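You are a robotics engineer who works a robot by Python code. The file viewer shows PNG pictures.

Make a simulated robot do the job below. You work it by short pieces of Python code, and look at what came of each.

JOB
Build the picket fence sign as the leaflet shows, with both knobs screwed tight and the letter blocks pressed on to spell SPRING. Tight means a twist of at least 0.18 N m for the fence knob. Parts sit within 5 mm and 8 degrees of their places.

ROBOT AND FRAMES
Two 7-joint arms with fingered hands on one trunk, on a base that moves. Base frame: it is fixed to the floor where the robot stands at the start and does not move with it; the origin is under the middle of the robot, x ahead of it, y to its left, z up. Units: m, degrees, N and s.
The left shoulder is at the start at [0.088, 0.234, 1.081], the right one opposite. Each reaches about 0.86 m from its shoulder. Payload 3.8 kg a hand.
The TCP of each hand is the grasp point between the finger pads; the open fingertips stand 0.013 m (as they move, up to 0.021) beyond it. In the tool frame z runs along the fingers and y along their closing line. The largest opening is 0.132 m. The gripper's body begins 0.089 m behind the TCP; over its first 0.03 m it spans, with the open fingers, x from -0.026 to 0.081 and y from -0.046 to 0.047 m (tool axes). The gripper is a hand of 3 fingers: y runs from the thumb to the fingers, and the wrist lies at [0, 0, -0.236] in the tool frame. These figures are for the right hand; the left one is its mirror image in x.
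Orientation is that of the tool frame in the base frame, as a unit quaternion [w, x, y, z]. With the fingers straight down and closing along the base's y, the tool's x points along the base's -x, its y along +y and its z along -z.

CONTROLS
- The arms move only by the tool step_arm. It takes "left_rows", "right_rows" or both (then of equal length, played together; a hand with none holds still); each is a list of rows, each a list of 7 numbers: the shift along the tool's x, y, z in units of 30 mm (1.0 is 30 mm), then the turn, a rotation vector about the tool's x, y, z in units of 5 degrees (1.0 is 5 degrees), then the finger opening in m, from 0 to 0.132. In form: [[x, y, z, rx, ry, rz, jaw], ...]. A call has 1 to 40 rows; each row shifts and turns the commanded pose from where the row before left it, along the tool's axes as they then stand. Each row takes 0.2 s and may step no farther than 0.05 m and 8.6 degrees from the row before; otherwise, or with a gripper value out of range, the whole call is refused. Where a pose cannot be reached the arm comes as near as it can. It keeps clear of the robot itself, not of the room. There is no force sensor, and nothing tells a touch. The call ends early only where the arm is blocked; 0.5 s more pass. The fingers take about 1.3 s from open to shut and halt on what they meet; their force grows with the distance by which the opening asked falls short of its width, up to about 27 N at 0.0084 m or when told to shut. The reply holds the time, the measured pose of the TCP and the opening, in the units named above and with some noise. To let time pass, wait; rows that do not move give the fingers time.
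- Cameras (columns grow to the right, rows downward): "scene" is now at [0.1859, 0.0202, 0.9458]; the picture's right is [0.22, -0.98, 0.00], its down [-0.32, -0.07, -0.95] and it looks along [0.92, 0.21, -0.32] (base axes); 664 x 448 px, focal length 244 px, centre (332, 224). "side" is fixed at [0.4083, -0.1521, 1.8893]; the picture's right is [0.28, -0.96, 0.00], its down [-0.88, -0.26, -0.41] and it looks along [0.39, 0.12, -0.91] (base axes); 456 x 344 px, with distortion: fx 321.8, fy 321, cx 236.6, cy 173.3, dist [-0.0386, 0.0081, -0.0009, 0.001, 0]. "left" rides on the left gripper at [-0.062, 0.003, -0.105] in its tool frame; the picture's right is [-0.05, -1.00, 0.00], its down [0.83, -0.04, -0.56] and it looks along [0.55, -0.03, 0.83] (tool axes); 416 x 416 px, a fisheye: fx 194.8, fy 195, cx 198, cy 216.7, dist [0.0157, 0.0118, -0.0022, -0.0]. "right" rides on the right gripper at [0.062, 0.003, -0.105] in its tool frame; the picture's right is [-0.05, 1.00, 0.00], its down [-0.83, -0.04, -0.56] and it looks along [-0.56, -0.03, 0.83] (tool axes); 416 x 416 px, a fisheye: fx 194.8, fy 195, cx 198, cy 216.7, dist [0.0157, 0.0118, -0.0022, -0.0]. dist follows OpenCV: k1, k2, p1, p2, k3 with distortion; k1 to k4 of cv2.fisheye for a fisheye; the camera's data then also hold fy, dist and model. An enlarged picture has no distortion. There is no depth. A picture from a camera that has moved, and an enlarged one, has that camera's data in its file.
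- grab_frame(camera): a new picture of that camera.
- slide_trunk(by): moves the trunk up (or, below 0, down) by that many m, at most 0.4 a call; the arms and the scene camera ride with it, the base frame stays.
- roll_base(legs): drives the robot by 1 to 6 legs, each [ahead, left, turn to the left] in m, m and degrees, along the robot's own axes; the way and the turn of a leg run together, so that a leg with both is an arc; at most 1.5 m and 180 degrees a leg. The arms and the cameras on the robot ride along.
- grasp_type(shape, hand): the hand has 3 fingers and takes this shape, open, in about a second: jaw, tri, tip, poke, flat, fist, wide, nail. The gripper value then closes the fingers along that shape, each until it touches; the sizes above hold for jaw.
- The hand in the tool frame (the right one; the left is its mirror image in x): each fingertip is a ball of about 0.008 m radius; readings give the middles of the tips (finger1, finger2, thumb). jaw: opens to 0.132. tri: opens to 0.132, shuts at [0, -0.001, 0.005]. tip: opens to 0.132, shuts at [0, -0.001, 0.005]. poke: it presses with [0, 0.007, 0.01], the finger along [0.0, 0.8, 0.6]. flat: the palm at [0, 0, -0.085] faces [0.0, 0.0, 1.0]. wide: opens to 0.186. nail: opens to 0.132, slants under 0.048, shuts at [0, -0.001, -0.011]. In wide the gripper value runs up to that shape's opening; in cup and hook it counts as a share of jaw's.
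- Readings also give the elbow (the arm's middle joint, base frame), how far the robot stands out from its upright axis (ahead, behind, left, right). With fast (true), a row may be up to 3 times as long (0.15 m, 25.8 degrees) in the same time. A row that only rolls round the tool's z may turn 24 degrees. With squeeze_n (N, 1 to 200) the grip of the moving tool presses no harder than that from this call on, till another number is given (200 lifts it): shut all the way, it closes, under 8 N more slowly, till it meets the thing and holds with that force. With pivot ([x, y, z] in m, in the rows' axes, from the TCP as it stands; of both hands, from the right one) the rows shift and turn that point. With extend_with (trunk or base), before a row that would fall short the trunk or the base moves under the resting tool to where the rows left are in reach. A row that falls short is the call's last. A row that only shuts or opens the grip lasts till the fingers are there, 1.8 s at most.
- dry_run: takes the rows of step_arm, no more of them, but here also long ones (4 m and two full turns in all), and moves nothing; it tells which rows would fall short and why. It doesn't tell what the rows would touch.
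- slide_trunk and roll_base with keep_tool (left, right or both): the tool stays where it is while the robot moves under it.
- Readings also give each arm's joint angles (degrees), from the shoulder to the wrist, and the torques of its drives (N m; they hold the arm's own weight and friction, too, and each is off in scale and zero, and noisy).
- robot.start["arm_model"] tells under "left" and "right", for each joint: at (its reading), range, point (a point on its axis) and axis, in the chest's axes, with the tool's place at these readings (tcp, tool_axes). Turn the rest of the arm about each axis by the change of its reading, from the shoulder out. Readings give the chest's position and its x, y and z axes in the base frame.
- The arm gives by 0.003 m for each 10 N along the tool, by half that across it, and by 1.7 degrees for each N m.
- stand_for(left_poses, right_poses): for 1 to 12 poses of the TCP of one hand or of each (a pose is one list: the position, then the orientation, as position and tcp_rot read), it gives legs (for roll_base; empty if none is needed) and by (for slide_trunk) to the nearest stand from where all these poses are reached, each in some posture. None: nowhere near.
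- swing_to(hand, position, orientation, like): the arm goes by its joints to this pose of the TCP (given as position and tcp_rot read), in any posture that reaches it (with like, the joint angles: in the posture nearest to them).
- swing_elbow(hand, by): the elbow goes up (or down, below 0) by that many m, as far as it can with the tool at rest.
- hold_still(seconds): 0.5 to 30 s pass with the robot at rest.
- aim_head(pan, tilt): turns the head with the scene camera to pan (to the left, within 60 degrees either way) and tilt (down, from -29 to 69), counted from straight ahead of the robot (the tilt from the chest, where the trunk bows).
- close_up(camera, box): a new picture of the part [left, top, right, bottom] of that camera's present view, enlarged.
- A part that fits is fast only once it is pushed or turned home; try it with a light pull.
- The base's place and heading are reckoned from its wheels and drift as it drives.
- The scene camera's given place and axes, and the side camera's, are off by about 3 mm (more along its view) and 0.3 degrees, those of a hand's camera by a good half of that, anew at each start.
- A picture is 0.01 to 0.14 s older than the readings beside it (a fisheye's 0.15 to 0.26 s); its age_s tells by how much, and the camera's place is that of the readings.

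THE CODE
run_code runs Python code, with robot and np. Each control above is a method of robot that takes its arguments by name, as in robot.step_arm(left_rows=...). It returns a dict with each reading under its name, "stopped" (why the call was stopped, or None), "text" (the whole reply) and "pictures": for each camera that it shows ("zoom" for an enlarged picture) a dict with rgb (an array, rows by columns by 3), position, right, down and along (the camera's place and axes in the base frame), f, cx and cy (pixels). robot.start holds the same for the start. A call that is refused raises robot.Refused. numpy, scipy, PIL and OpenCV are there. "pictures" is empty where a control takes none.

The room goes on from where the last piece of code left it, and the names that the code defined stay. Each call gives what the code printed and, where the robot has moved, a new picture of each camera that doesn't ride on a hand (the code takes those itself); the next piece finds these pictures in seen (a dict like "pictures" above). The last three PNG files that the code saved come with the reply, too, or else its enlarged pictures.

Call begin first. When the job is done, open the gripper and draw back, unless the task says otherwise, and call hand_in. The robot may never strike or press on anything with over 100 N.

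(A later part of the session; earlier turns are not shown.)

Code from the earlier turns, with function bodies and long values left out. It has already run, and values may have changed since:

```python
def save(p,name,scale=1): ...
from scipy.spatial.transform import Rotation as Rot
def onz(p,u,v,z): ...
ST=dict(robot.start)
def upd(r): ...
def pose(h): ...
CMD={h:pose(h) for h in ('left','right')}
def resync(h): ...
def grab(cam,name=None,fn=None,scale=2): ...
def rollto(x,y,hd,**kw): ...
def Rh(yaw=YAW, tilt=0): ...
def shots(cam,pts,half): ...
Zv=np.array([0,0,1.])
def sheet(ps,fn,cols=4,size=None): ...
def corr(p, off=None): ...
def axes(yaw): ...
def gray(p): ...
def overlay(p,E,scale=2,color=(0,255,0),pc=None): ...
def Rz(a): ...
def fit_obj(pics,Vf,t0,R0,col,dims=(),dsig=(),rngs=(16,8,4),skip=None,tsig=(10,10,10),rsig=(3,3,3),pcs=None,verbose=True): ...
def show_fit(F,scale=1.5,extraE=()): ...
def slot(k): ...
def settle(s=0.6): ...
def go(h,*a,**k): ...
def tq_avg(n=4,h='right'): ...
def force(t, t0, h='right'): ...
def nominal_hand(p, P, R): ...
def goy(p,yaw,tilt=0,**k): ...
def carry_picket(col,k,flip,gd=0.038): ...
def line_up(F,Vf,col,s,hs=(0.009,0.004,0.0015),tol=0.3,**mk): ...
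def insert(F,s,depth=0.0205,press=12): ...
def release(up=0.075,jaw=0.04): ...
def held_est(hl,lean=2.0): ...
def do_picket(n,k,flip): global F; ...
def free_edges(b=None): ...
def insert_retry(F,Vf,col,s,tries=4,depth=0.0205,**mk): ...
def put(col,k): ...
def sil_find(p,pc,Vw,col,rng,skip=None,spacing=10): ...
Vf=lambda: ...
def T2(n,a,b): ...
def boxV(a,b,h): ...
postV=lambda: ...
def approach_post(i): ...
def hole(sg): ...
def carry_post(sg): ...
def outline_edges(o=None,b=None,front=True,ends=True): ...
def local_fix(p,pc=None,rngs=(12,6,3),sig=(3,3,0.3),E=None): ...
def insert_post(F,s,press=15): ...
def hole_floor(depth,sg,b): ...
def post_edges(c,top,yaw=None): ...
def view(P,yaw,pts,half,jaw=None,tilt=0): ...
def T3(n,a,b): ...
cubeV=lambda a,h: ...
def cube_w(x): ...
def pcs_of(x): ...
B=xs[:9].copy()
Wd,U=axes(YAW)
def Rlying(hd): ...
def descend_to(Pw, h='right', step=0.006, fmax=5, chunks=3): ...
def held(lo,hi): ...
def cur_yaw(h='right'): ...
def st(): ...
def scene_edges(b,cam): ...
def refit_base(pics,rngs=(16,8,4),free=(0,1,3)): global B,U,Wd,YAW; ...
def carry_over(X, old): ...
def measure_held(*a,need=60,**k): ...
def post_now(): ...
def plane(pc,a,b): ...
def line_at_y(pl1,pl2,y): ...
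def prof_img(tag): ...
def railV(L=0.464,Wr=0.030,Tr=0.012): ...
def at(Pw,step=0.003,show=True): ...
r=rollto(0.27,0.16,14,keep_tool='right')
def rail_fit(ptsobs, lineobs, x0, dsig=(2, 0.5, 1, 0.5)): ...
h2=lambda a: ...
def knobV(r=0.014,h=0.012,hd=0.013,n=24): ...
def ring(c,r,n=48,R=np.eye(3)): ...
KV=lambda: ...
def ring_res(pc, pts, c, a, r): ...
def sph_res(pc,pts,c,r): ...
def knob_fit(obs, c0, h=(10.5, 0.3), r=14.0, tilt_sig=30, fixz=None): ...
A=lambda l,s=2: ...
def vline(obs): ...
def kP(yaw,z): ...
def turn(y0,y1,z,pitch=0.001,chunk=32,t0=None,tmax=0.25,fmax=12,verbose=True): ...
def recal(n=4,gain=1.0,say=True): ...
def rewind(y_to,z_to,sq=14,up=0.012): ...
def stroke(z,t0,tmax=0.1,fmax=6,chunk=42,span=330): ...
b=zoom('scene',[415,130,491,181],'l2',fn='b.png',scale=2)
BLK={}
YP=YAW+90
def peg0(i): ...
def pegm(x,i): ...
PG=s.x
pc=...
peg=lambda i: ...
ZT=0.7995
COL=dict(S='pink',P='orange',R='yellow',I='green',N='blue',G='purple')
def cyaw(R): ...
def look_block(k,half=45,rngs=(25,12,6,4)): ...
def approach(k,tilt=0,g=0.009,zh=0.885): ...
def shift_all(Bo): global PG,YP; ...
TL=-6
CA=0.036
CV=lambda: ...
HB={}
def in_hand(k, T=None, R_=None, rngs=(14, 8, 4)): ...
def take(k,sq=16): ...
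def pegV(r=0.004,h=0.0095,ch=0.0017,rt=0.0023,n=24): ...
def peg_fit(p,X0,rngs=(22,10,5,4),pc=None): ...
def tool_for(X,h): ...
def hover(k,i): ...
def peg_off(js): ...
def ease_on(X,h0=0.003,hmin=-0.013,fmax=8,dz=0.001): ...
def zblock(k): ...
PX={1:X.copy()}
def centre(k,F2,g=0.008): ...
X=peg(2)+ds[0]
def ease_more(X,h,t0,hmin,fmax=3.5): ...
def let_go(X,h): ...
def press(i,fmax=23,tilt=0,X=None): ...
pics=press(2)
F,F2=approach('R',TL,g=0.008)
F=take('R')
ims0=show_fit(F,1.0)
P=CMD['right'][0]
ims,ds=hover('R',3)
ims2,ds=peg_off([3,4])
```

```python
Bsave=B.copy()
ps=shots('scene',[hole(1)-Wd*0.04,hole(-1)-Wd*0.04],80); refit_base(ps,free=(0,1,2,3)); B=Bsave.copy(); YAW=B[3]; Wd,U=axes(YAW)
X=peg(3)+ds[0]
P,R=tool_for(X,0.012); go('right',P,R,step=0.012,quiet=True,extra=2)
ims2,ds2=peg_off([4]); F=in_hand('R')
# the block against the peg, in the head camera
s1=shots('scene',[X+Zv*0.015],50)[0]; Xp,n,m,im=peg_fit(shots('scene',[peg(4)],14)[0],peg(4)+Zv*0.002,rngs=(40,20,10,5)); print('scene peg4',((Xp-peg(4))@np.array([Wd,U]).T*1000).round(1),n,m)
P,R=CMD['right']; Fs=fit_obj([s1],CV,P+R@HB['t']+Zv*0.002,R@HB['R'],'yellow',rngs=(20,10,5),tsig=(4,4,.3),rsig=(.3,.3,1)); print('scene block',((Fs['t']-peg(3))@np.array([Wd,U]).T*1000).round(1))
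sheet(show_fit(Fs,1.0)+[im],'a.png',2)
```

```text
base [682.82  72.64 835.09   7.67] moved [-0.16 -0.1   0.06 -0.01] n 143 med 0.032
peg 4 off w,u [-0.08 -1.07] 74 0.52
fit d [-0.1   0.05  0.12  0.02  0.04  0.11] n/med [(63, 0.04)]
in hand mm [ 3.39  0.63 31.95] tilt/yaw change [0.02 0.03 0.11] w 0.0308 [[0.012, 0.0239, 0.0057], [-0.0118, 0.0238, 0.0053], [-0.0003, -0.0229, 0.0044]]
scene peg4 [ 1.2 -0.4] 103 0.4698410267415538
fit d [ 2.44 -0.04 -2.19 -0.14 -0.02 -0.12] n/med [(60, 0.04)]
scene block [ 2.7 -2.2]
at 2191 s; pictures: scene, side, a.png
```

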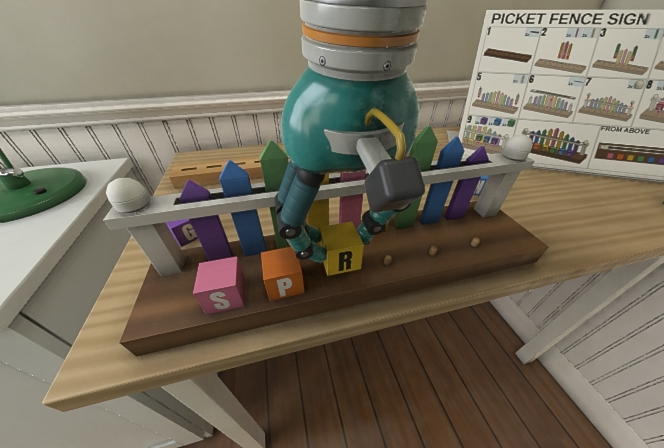

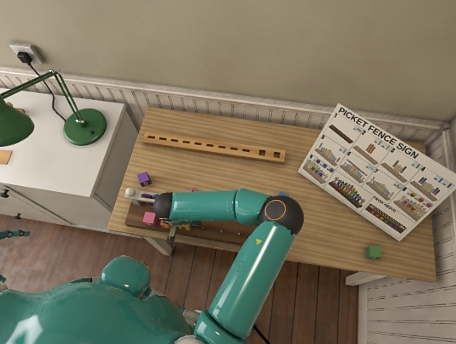

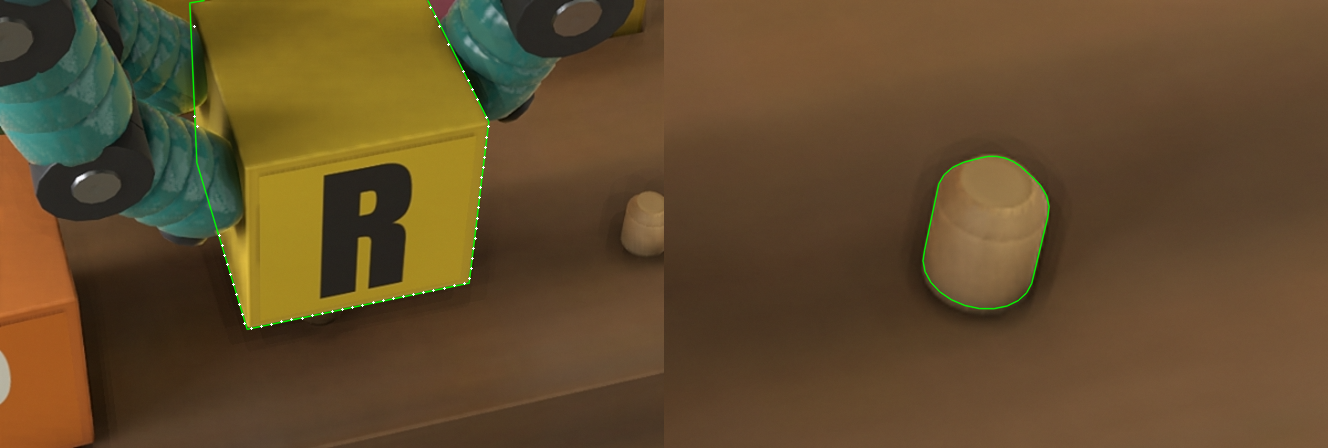

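```python
X=peg(3)+U*-0.0003+Wd*0.0001; PX[3]=X.copy()
h,t0=ease_on(X,hmin=-0.008,fmax=4.5); settle(0.5)
ps=shots('scene',[X+Zv*0.025+U*0.02],55); sheet(ps,'a.png',2)
```

```text
2.0 [-0.1 -0.3  0.3] [-1.2 -0.3  0.2] 0.0308
1.0 [-0.2 -0.2  1. ] [-1.4  1.4  0.1] 0.0308
0.0 [-0.2 -0.4  0.7] [-1.2  0.9  0.6] 0.0308
-1.0 [-0.9  0.1 -0. ] [-2.1  1.1 -0. ] 0.0308
-2.0 [-0.9  0.6 -1.5] [-2.1  1.   0.7] 0.0308
-3.0 [-0.4 -0.2  0.9] [-0.8  1.2  0.6] 0.0308
-4.0 [-0.4  0.1  0.3] [-1.9  0.4 -0.7] 0.0308
-5.0 [-0.2  0.1  0.5] [-1.2  1.  -0.2] 0.0308
-6.0 [-0.3  0.2 -1.2] [-0.4 -0.7 -0.4] 0.0308
-7.0 [-0.4 -0.1 -2. ] [-0.4 -0.7  0.3] 0.0308
-8.0 [-0.3  0.1 -2. ] [-0.4 -0.8  1.3] 0.0308
at 2209 s; pictures: scene, side, a.png
```

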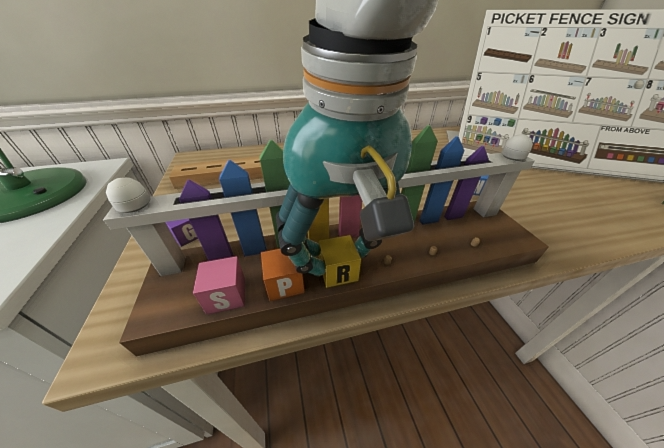

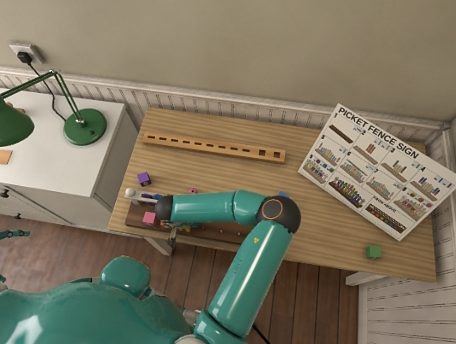

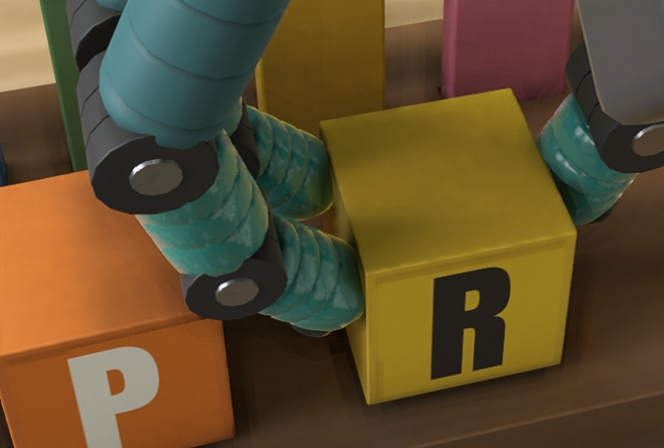

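```python
let_go(X,-0.0075)
pics=press(3,tilt=-2); sheet(pics,'a.png',2)
```

```text
opened 0.0363 [-0.8  3.8  1.8]
[(7.5, 6.9, [-0.1, 0.2, 0.1]), (6.0, 5.0, [-0.1, 0.0, -0.9]), (4.5, 3.4, [0.0, 0.0, -0.4]), (3.0, 3.4, [-0.0, 0.2, -0.5]), (1.5, 1.4, [-0.2, 0.1, -0.3]), (0.0, 0.4, [-0.3, -0.5, -2.7]), (-1.5, 0.1, [0.3, -0.9, -5.1]), (-3.0, -0.3, [-0.1, -0.7, -6.9]), (-4.5, -0.2, [0.8, 1.0, -12.4]), (-6.0, 0.5, [0.5, 1.8, -15.8]), (-7.5, -0.0, [0.8, 1.7, -17.0]), (-9.0, -0.4, [1.3, 1.6, -20.2]), (-10.5, -0.1, [0.8, 2.7, -22.8]), (-12.0, -0.2, [1.5, 2.4, -24.6])] None
recal mm [-0.5  1.  -0.4] deg [-0.24 -0.11  0.11]
at 2252 s; pictures: scene, side, a.png
```

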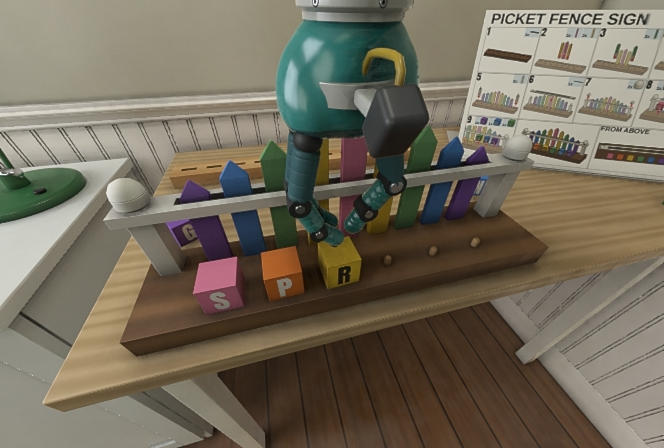

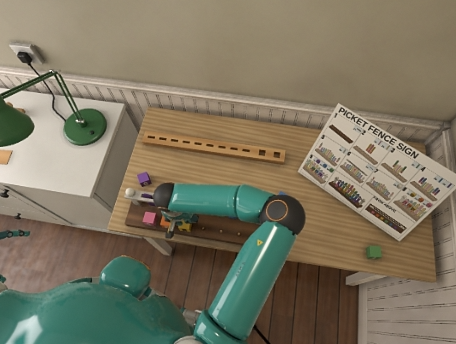

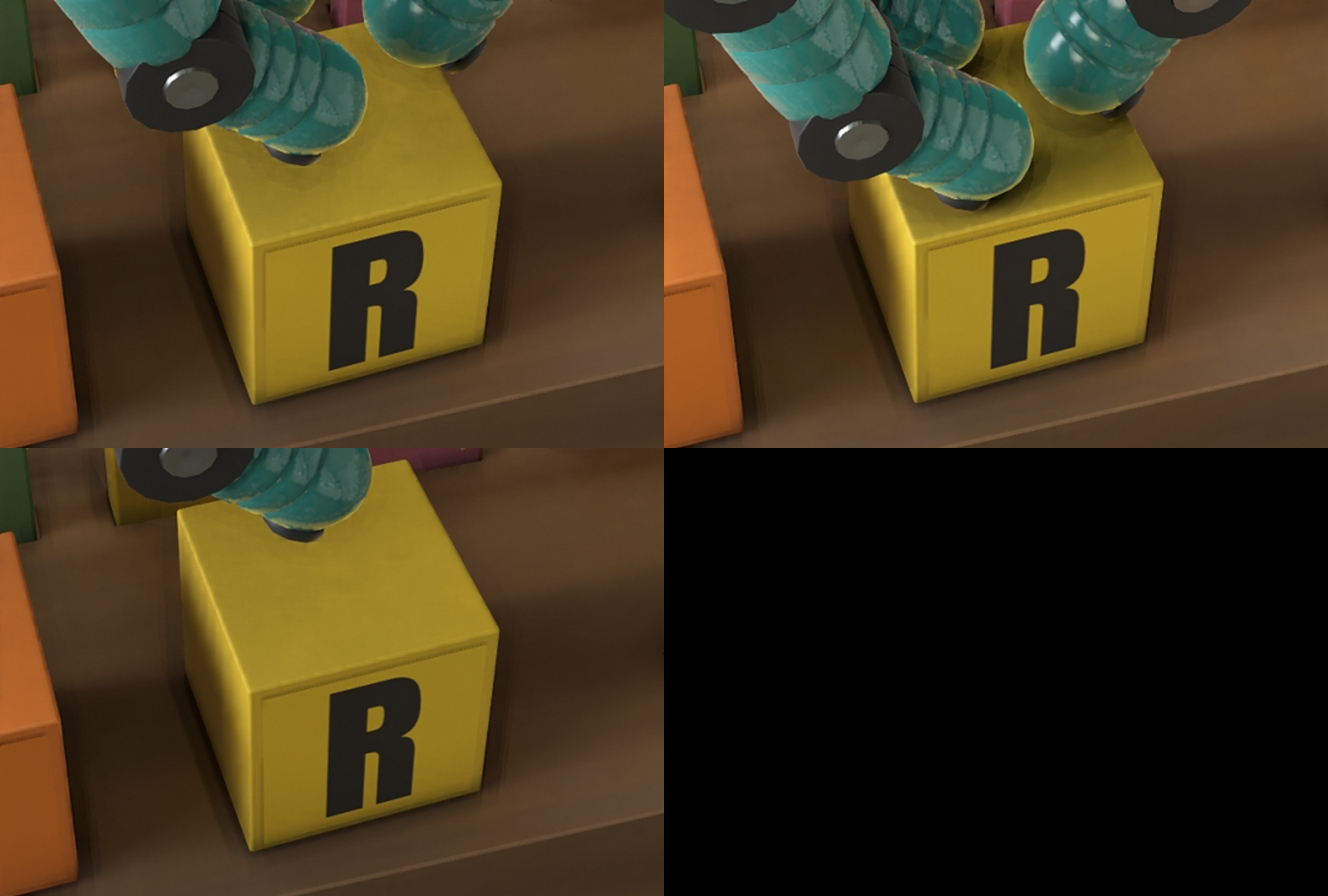

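```python
def survey(ks):
    ims=[]
    for k,i in ks:
        c=peg(i)-Zv*0.009
        ph=view(c*[1,1,0]+Zv*0.95-Wd*0.02,YP,[c+Zv*0.018],42,jaw=0.09,tilt=TL)
        F=fit_obj(ph,CV,c,Rz(PG[3]),COL[k],rngs=(25,12,6,4),tsig=(4,4,4),rsig=(1,1,10),verbose=False)
        print(k,'w,u,z',((F['t']-peg(i))@np.array([Wd,U,Zv]).T*1000).round(1),'rot',np.degrees(Rot.from_matrix(F['R']@Rz(PG[3]).T).as_rotvec()).round(1),len(F['Ms'][0])); ims+=show_fit(F,1.0)
    return ims
goy(CMD['right'][0]*[1,1,0]+Zv*0.95-Wd*0.02,YP,TL,step=0.015)
ims=survey([('R',3),('P',2),('S',1)]); sheet(ims,'a.png',3)
goy([0.60,0.15,1.06],YP,TL); goy([0.62,-0.20,1.06],YP,0); print(st())
rollto(0.09,0.115,4.9); print(st(),ST['stands out'])
```

```text
R w,u,z [-0.  -0.3 -8.4] rot [ 0.3 -0.8  3.4] 59
P w,u,z [-0.1  0.8 -8.8] rot [ 0.1 -1.1  1.6] 65
S w,u,z [-0.1 -0.9 -9.5] rot [ 0.2 -0.6 -0.1] 58
[ 0.6213 -0.2002  1.06  ] [97.7, 101.2, -81.1, 123.7, 108.5, -86.9, -49.9] elbow [0.3998, -0.3977, 1.3008]
None
robot [0.0892, 0.1197, 5.6]
[ 0.4563 -0.2075  1.0598] [97.8, 101.2, -81.1, 123.8, 108.4, -87.0, -49.8] elbow [0.2355, -0.4095, 1.3003]
None [0.385, 0.28, 0.603, 0.612]
at 2270 s; pictures: scene, side, a.png
```

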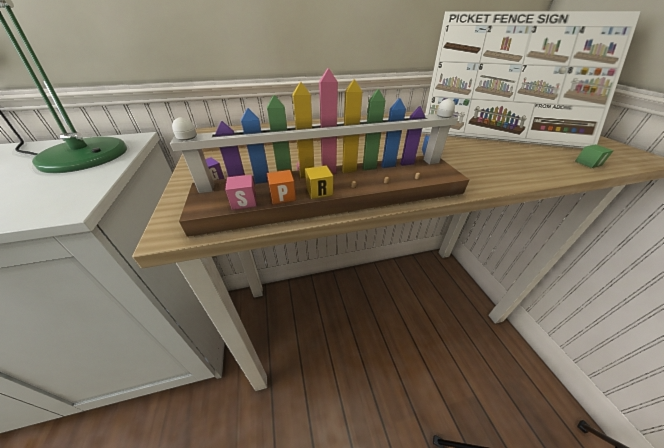

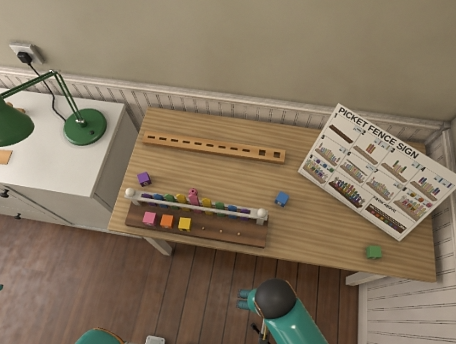

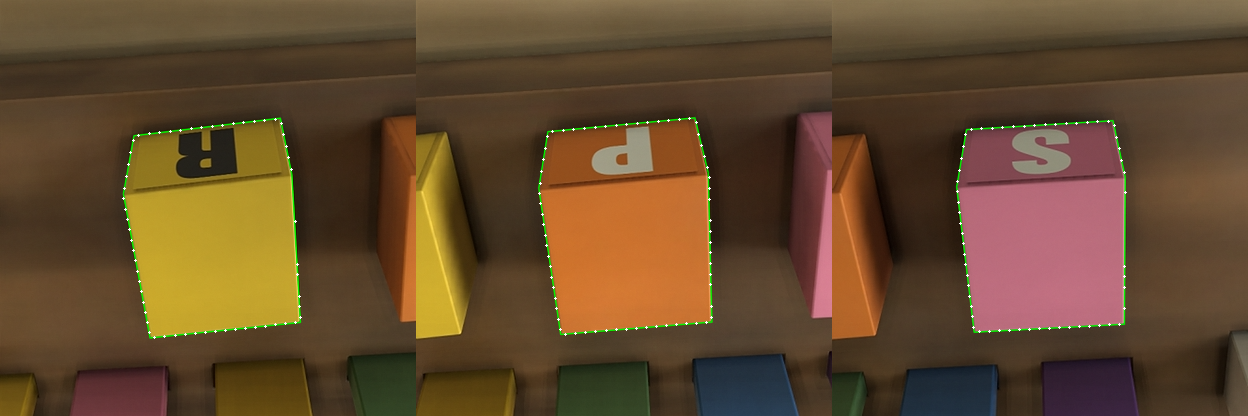

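```python
print(ST['stopped']); print(ST['text'][-900:]); print(tq_avg(3))
p=grab('right',fn='a.png',scale=2)
t1=tq_avg(3)
goy([0.456,-0.19,1.06],YP,0,step=0.01); print(st(),tq_avg(3)-t1)
goy([0.47,-0.06,1.06],YP,0,step=0.015); print(st(),ST['stands out'])
```

```text
None
0738, 0.0055], [0.0, -0.0746, 0.0041]]
left_joint angles: [47.4, 127.5, -95.8, 125.4, -42.7, 40.0, -39.4]
left_joint torques: [2.19, 11.1, 3.03, -1.02, 0.11, 0.22, -0.12]
left_elbow: [0.0096, 0.6324, 1.3374]
right_position: [0.4563, -0.2075, 1.0598]
right_tcp_rot: [0.003, -0.067, 0.998, 0.0]
right_gripper_width: 0.0892
right_shape: jaw
right_fingertips: [[0.0115, 0.0529, 0.0047], [-0.012, 0.0526, 0.0063], [0.0006, -0.0535, 0.0038]]
right_joint angles: [97.8, 101.2, -81.1, 123.8, 108.4, -87.0, -49.8]
right_joint torques: [8.12, 1.98, 5.43, -2.38, 0.02, -0.22, 0.08]
right_elbow: [0.2355, -0.4095, 1.3003]
trunk travel left (down, up): [-0.484, -0.002]
robot x, y, heading: [0.0892, 0.1197, 5.6]
stands out: [0.385, 0.28, 0.603, 0.612]
chest position: [0.0725, 0.1148, 1.1859]
chest axes: [[0.9898, 0.0899, -0.1103], [-0.0905, 0.9959, 0.0], [0.1098, 0.0099, 0.9939]]
head pan, tilt: [-11.9, 39.9]
[ 8.0767  2.18    5.2533 -1.91   -0.0467 -0.0367  0.11  ]
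[ 0.4537 -0.1895  1.0625] [98.3, 99.2, -79.7, 125.0, 108.6, -87.3, -46.1] elbow [0.2454, -0.4032, 1.3043]
None [ 0.0533  0.26    0.1967 -0.11    0.0167  0.01    0.0067]
[ 0.4674 -0.059   1.0641] [103.8, 76.7, -79.0, 122.9, 108.7, -86.6, -24.8] elbow [0.3503, -0.3332, 1.3108]
None [0.406, 0.28, 0.602, 0.541]
at 2277 s; pictures: scene, side, a.png
```

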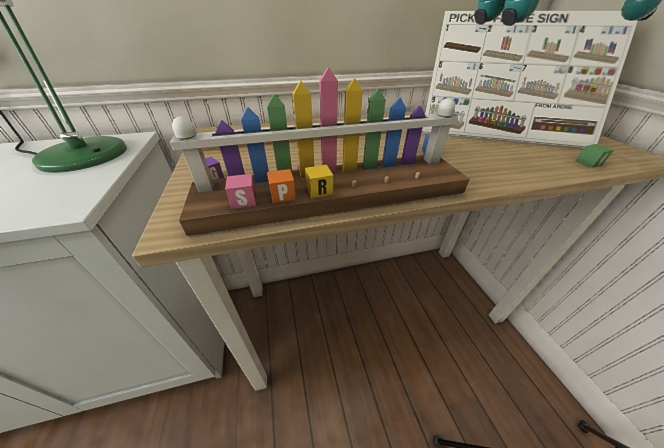

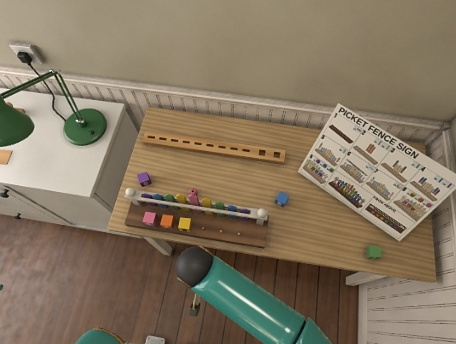

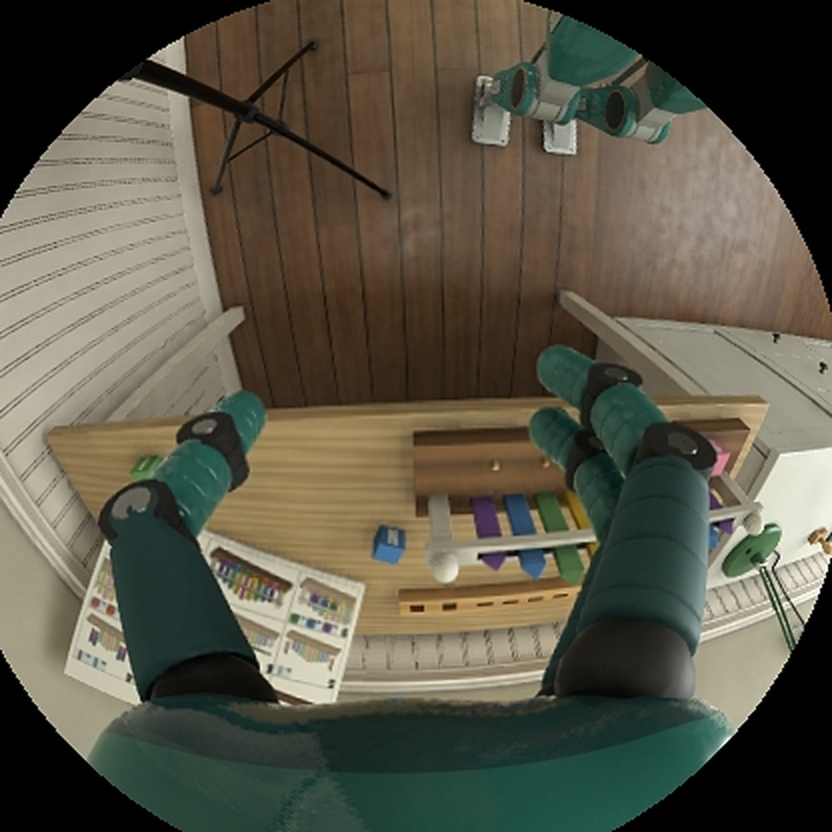

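```python
pc=corr(p)
for nm,(u,v) in dict(f1=(157.5,22.5),f2=(108,95),f3=(194,97.5)).items(): print(nm,onz(pc,u,v,0.005))
print(np.mean([onz(pc,u,v,0.005) for u,v in [(157.5,22.5),(108,95),(194,97.5)]],0))
r=upd(robot.slide_trunk(by=-0.14)); resync('left'); resync('right'); print(r['stopped'],ST['stands out'],st())
r=upd(robot.slide_trunk(by=-0.115)); resync('left'); resync('right'); print(r['stopped'],ST['stands out'],st())
upd(robot.aim_head(pan=-10,tilt=0)); settle(0.7); b=grab('scene'); print(b['position'])
```

```text
Traceback (most recent call last):
  File "code173", line 1, in <module>
    pc=corr(p)
  File "code17", line 7, in corr
    o=OFF[p['cam']] if off is None else off
          ~^^^^^^^
KeyError: 'cam'
at 2277 s; pictures: none, as the robot has not moved
```

```python
p['cam']='right'; pc=corr(p)
fs=[onz(pc,u,v,0.005) for u,v in [(157.5,22.5),(108,95),(194,97.5)]]; print(fs,np.mean(fs,0))
r=upd(robot.slide_trunk(by=-0.14)); resync('left'); resync('right'); print(r['stopped'],ST['stands out'],st())
r=upd(robot.slide_trunk(by=-0.115)); resync('left'); resync('right'); print(r['stopped'],ST['stands out'],st())
upd(robot.aim_head(pan=-10,tilt=0)); settle(0.7); b=grab('scene'); print(b['position'])
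```

```text
[array([-0.0562, -0.4702,  0.005 ]), array([ 0.3672, -0.7481,  0.005 ]), array([ 0.3871, -0.2386,  0.005 ])] [ 0.2327 -0.4856  0.005 ]
[ 0.4693 -0.059   0.9209] [97.2, 79.5, -38.6, 135.2, 109.4, -104.7, -10.2] elbow [0.4293, -0.3454, 1.0708]
None [0.402, 0.28, 0.6, 0.557] None
[ 0.4697 -0.0602  0.8049] [96.3, 77.4, -28.4, 138.8, 110.2, -109.9, -5.1] elbow [0.454, -0.3359, 0.9306]
None [0.415, 0.3, 0.597, 0.556] None
[0.2658 0.116  0.7962]
at 2283 s; pictures: scene, side
```

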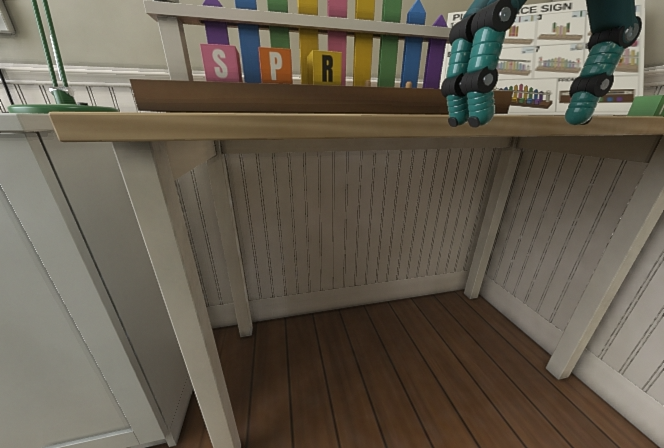

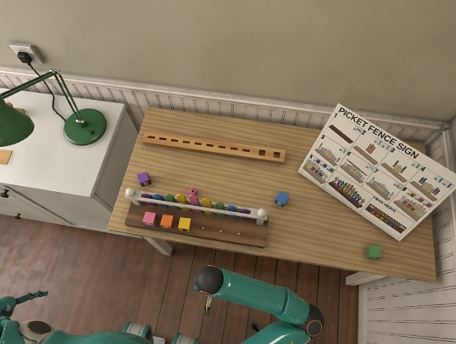

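```python
r=upd(robot.slide_trunk(by=0.033)); resync('left'); resync('right')
upd(robot.aim_head(pan=-6,tilt=-22)); settle(0.7); b=grab('scene'); print(b['position'])
ps=shots('scene',[peg(i)-Wd*0.018+Zv*0.002 for i in (1,2,3)]+[peg(4)],26)
sheet(ps,'a.png',2)
ps=shots('scene',[slot(0)+Zv*0.06],200); save(ps[0],'b.png',2)
```

```text
[0.2642 0.1225 0.8625]
at 2286 s; pictures: scene, side, a.png, b.png
```

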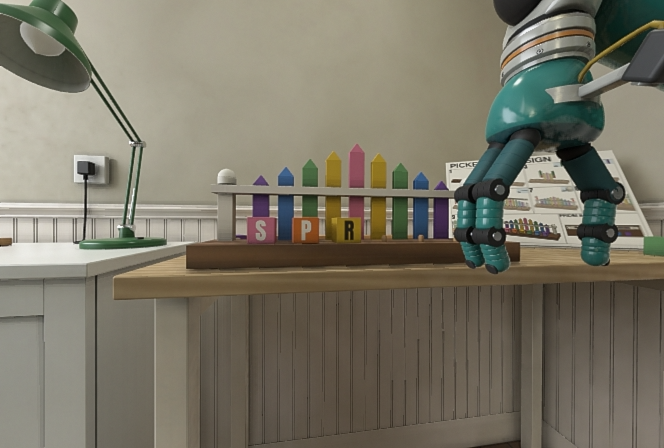

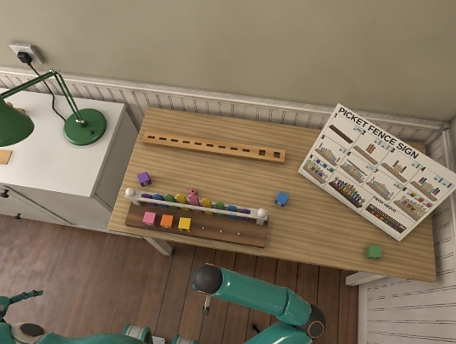

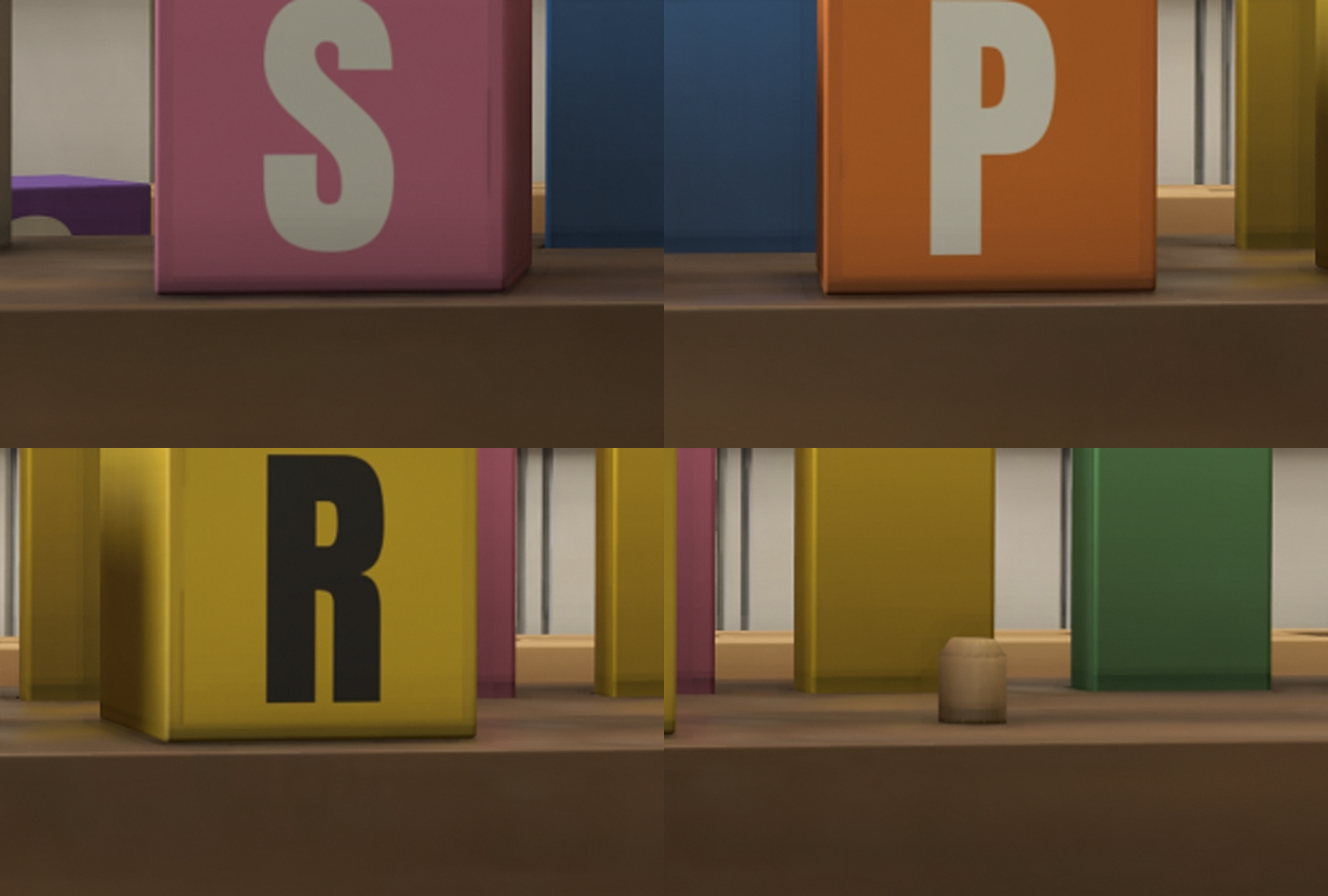

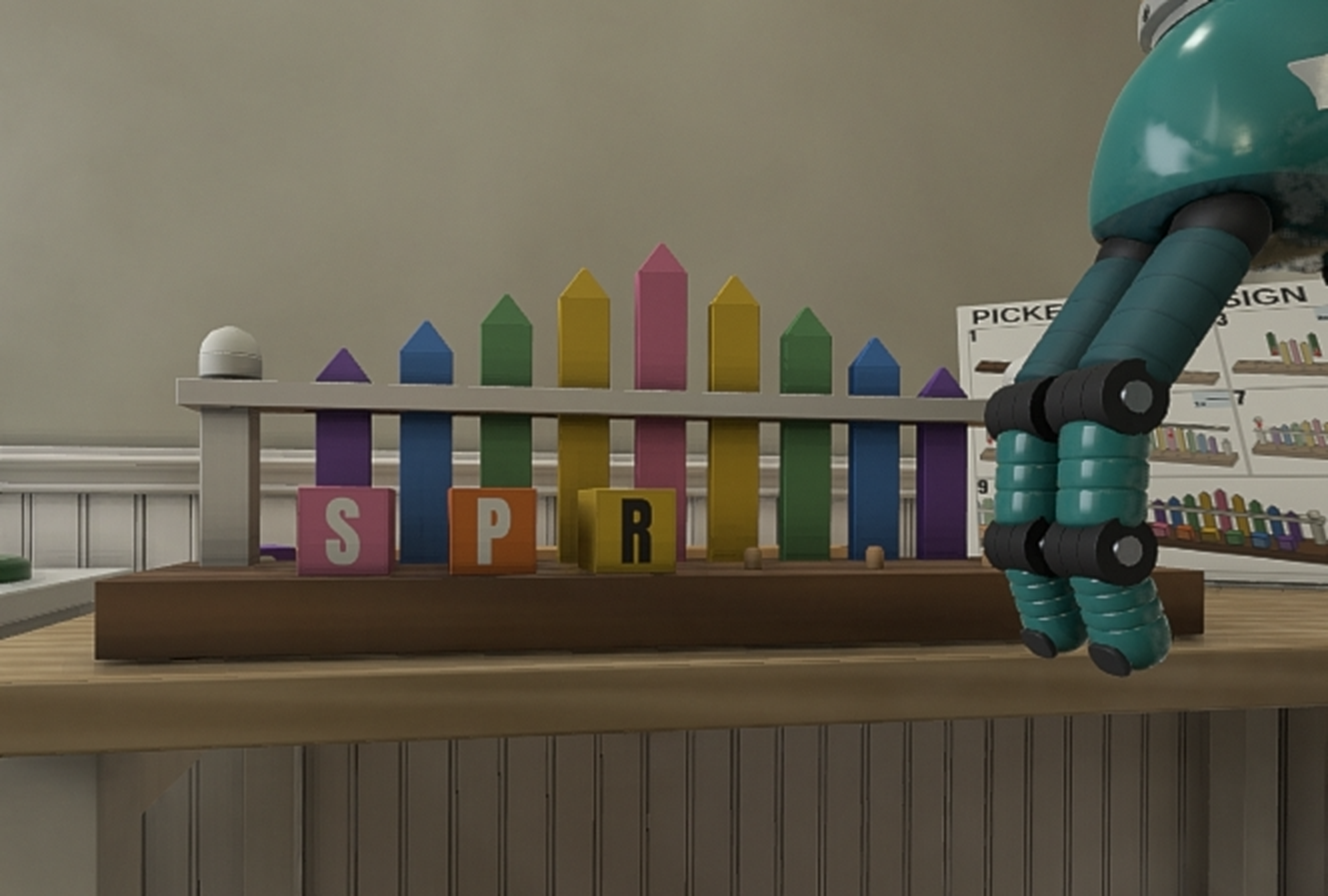

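```python
up=ST['trunk travel left (down, up)'][1]; print(up)
r=upd(robot.slide_trunk(by=float(min(up,0.4)))); resync('left'); resync('right'); print(r['stopped'],ST['trunk travel left (down, up)']); print(st())
assert CMD['right'][0][2]>1.04
rollto(0.262,0.04,5); upd(robot.aim_head(pan=-4,tilt=40)); settle(0.8); print(st())
ps=shots('scene',[hole(1)-Wd*0.04,slot(0)-Wd*0.04,hole(-1)-Wd*0.04],80); Bo=refit_base(ps,rngs=(30,16,8,4),free=(0,1,2,3)); shift_all(Bo)
sheet([overlay(q,scene_edges(B,corr(q)['position']),1) for q in ps],'b.png',2)
```

```text
0.22
None [-0.482, 0.0]
[ 0.4698 -0.0585  1.0545] [75.1, 65.9, -40.9, 122.2, 100.2, -108.5, -19.0] elbow [0.3883, -0.3279, 1.1944]
None
robot [0.2597, 0.0376, 4.4]
[ 0.6375 -0.1413  1.0554] [75.1, 66.1, -40.8, 122.3, 100.1, -108.5, -19.1] elbow [0.5513, -0.4096, 1.1933]
None
base [683.82  76.21 834.9    7.81] moved [ 0.84  3.47 -0.13  0.14] n 210 med 0.044
at 2293 s; pictures: scene, side, b.png
```

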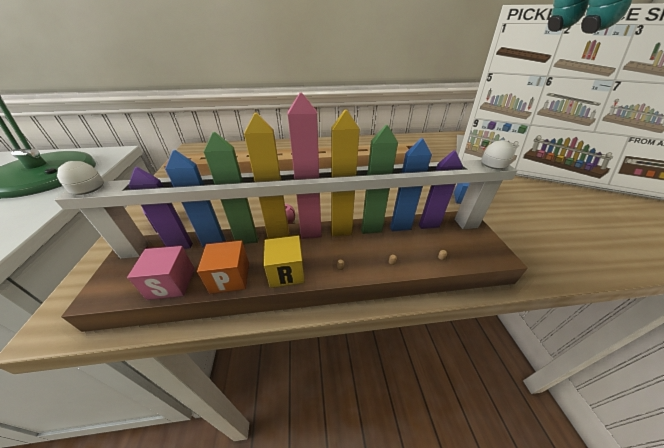

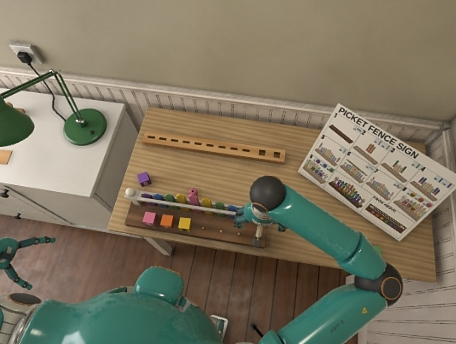

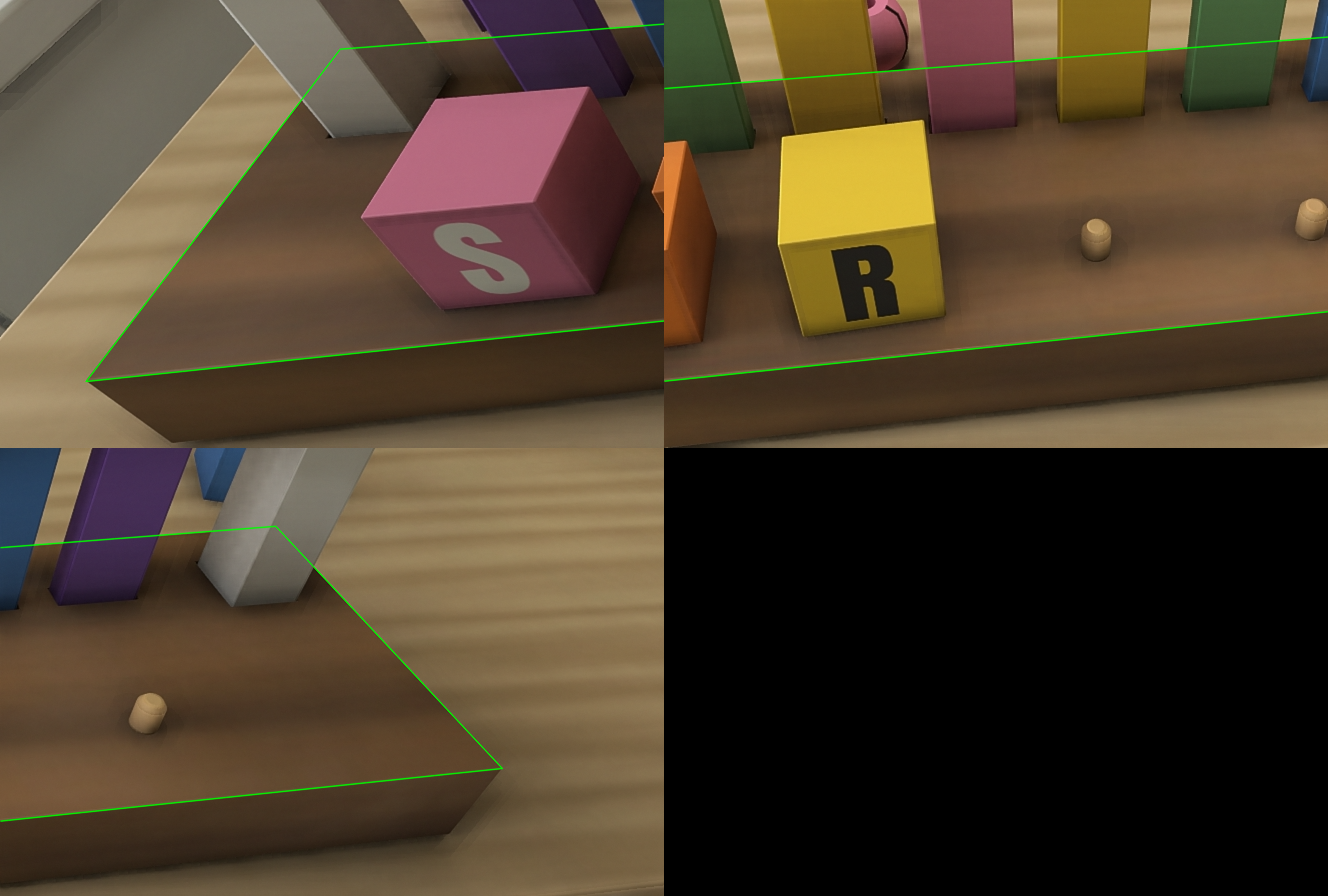

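```python
upd(robot.swing_elbow(hand='right',by=0.06)); resync('right')
def pull_test(k,i,tilt=-2,fp=3.0,g=0.0045):
    c=peg(i)-Zv*0.0092
    goy(c*[1,1,0]+Zv*0.96-Wd*0.015,YP,tilt,jaw=0.0415,step=0.02); recal(4)
    goy(c+Zv*(CA+0.022),YP,tilt,step=0.012,extra=2); settle(0.5)
    P,R=CMD['right']; ph=[nominal_hand(p,P,R) for p in shots('right',[c+Zv*0.018],55)]
    F=fit_obj(ph,CV,c,Rz(PG[3]),COL[k],rngs=(25,12,6,4),tsig=(4,4,2),rsig=(.3,.3,10),verbose=False); yb=cyaw(F['R'])
    print(k,'w,u,z',((F['t']-peg(i))@np.array([Wd,U,Zv]).T*1000).round(1),'yaw',round(yb-PG[3],1),len(F['Ms'][0]))
    R=Rh(yb+90,tilt); Pg=F['t']+Zv*(CA-g)-R[:,2]*0.005+R[:,1]*0.0005
    go('right',Pg+Zv*0.012,R,quiet=True,extra=2); t0=tq_avg(4)
    for dz in (0.007,0.003,0.0):
        go('right',Pg+Zv*dz,step=0.003,quiet=True,extra=2); f=force(tq_avg(2),t0); print(dz,f)
        if abs(f).max()>3: go('right',Pg+Zv*0.03,step=0.005,quiet=True); raise RuntimeError('touch')
    go('right',jaw=0.0,squeeze_n=16,extra=2,quiet=True); print('shut',ST['right_gripper_width'],force(tq_avg(3),t0)); settle(0.5)
    pics=shots('scene',[c+Zv*0.015],45)
    for n in range(1,8):
        go('right',Pg+Zv*0.0007*n,quiet=True,extra=2); f=force(tq_avg(3),t0); print('up',round(0.7*n,1),f)
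        if f[2]>fp: break
    settle(0.5); pics+=shots('scene',[c+Zv*0.015],45)
    go('right',Pg,step=0.002,quiet=True,extra=2); print('back',force(tq_avg(3),t0))
    return Pg,pics,t0,F
goy([0.62,0.09,1.05],YP,-2)
Pg,pics,t0,F=pull_test('R',3); sheet(pics,'a.png',2)
```

```text
recal mm [-0.6 -0.6  5.5] deg [-0.06  0.16  0.1 ]
R w,u,z [-0.6  0.3 -9.4] yaw 3.1 54
0.007 [-0.2  0.2 -0.1]
0.003 [-0.1  0.2 -0.8]
0.0 [-0.7  0.7 -0.7]
shut 0.0301 [ 0.3 -0.2  0.8]
up 0.7 [ 0.1 -0.2  0.7]
up 1.4 [ 0.1 -0.2  2.8]
up 2.1 [ 0.2 -0.   3. ]
up 2.8 [0.5 2.  5.1]
back [-0.2  0.8 -1.8]
at 2322 s; pictures: scene, side, a.png
```

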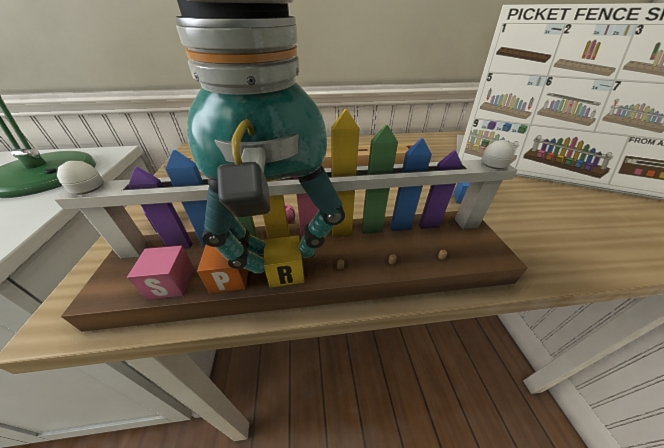

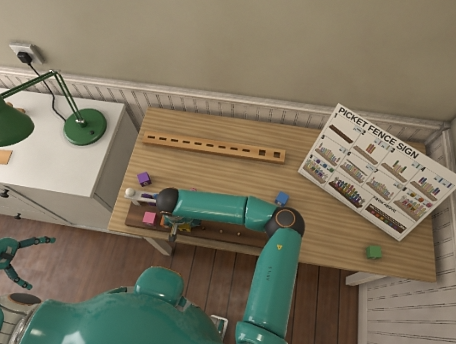

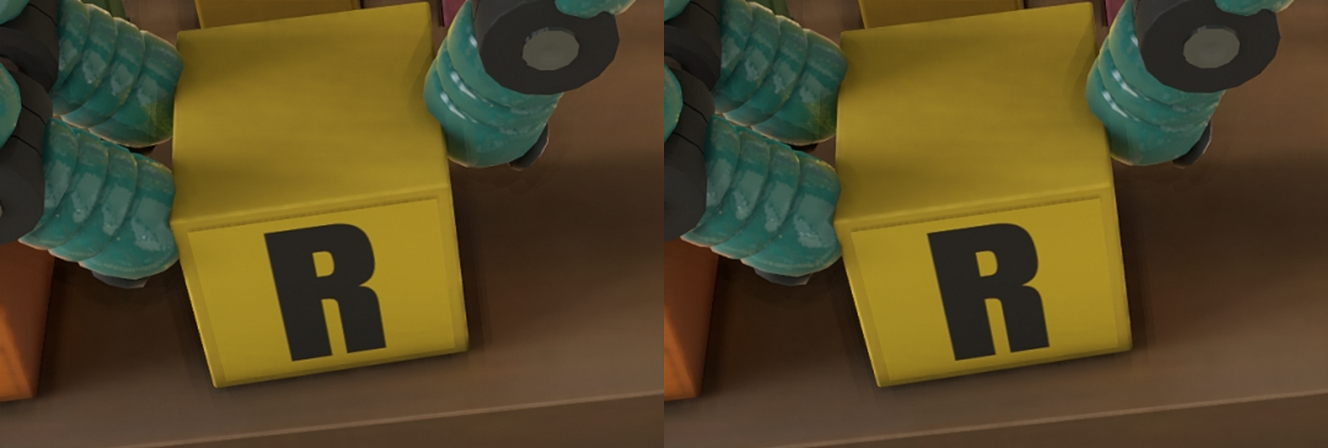

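```python
go('right',Pg+Zv*0.0008,jaw=0.041,extra=3,quiet=True); print(ST['right_gripper_width'],force(tq_avg(2),t0))
go('right',Pg+Zv*0.03,step=0.005,quiet=True)
PX[3]=peg(3); pics=press(3,tilt=-2,fmax=20)
goy(CMD['right'][0]*[1,1,0]+Zv*1.04-Wd*0.01,YP,0,step=0.02,jaw=0.09)
goy([0.66,-0.25,1.04],YP-20,0); print(st())
goy([0.67,-0.47,0.98],YP-30,0); print(st()); settle(0.6)
p=grab('right',fn='a.png',scale=2.5)
```

```text
0.0393 [-0.5  1.4 -0.6]
[(7.5, 7.7, [-0.3, 0.3, -0.2]), (6.0, 7.5, [-0.2, 0.0, -0.0]), (4.5, 5.3, [-0.2, 0.0, 0.4]), (3.0, 2.7, [-0.1, 0.3, 0.2]), (1.5, 2.2, [-0.2, 0.2, 0.4]), (0.0, 0.3, [-0.3, -0.1, -1.0]), (-1.5, -0.1, [-0.1, -0.1, -3.8]), (-3.0, -0.2, [0.1, 1.0, -6.0]), (-4.5, -0.1, [0.2, 1.1, -8.6]), (-6.0, 0.1, [0.5, 2.2, -10.8]), (-7.5, -0.2, [0.6, 1.9, -14.5]), (-9.0, 0.4, [1.0, 2.1, -17.4]), (-10.5, 1.0, [0.9, 1.8, -20.3])] None
recal mm [-1.3  0.4  0.1] deg [-0.14  0.15 -0.26]
[ 0.66   -0.2489  1.0405] [79.5, 88.8, -59.0, 118.2, 103.5, -92.6, -23.8] elbow [0.463, -0.4732, 1.2558]
None
[ 0.6695 -0.4724  0.981 ] [61.0, 105.2, -63.6, 96.4, 104.7, -78.2, -55.9] elbow [0.3787, -0.5015, 1.2699]
None
at 2370 s; pictures: scene, side, a.png
```

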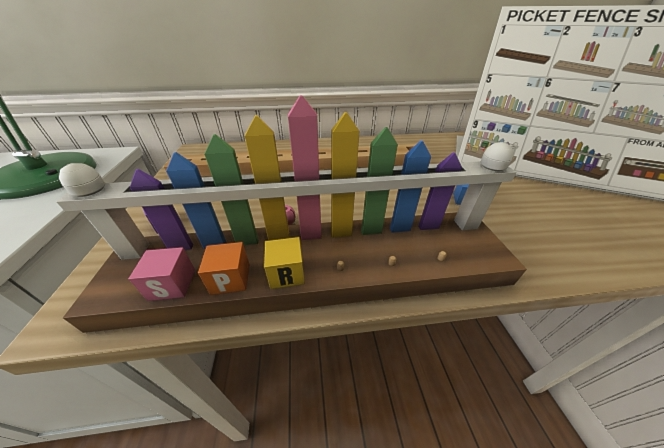

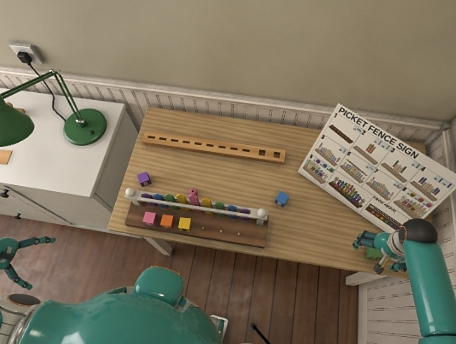

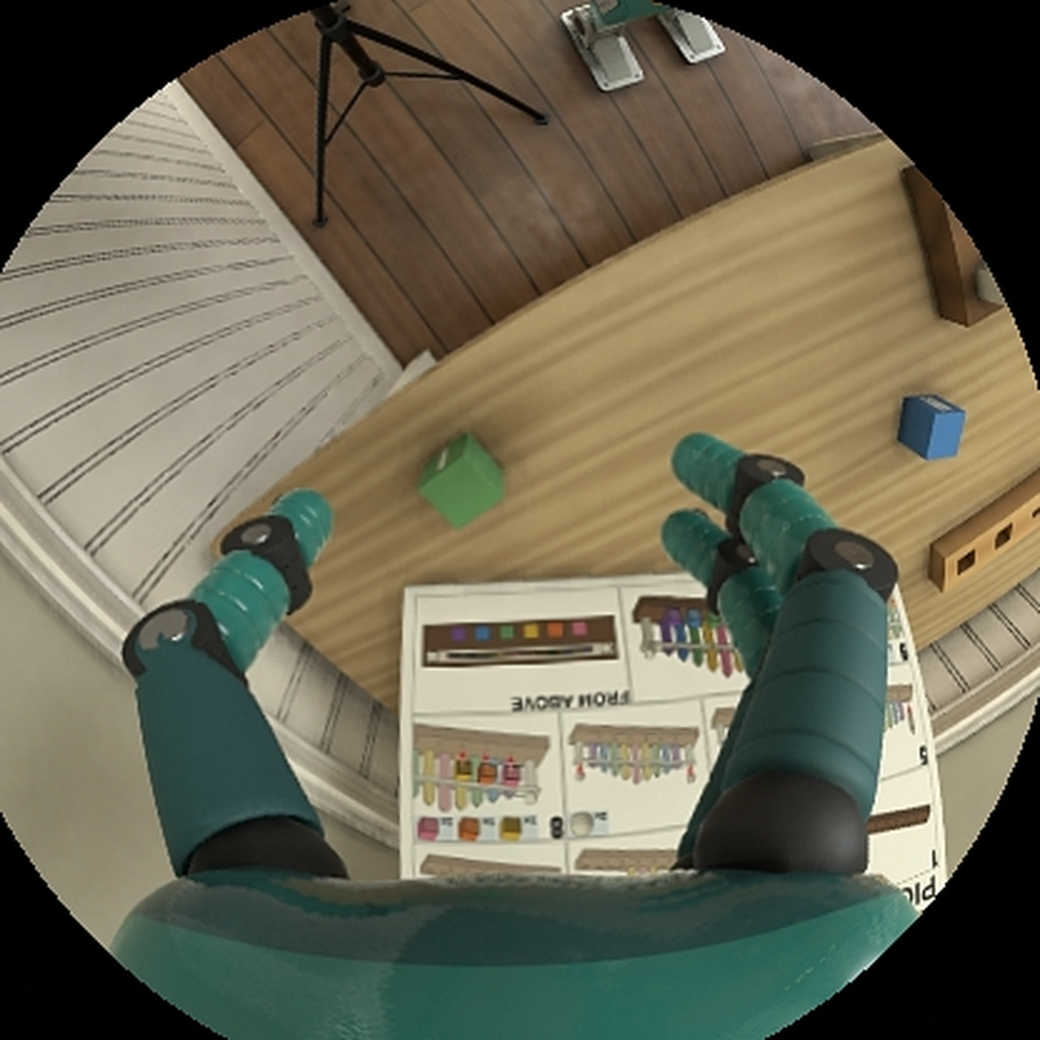

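```python
p['cam']='right'; c=onz(corr(p),463/2.5,481/2.5,0.822); print(c)
v=view([0.68,-0.51,0.95],YP-30,[c],34)
v+=view([0.70,-0.53,0.95],YP+15,[c],34); print(st())
F=fit_obj(v,CV,np.r_[c[:2],ZT],Rz(22),'green',rngs=(50,25,12,6,4),tsig=(10,10,.5),rsig=(.01,.01,20))
BLK['I']=(F['t'],cyaw(F['R'])); print(BLK['I']); sheet(show_fit(F,1.2),'a.png',2)
```

```text
[ 0.7246 -0.5205  0.822 ]
[ 0.6993 -0.5296  0.9516] [61.1, 99.2, -66.5, 79.6, 105.0, -77.5, -112.7] elbow [0.4083, -0.5046, 1.2447]
None
fit d [ 1.23 -1.77 -2.84  0.    0.   -8.75] n/med [(68, 0.13), (68, 0.3)]
(array([ 0.7259, -0.5223,  0.7967]), np.float64(13.247325486603993))
at 2376 s; pictures: scene, side, a.png
```

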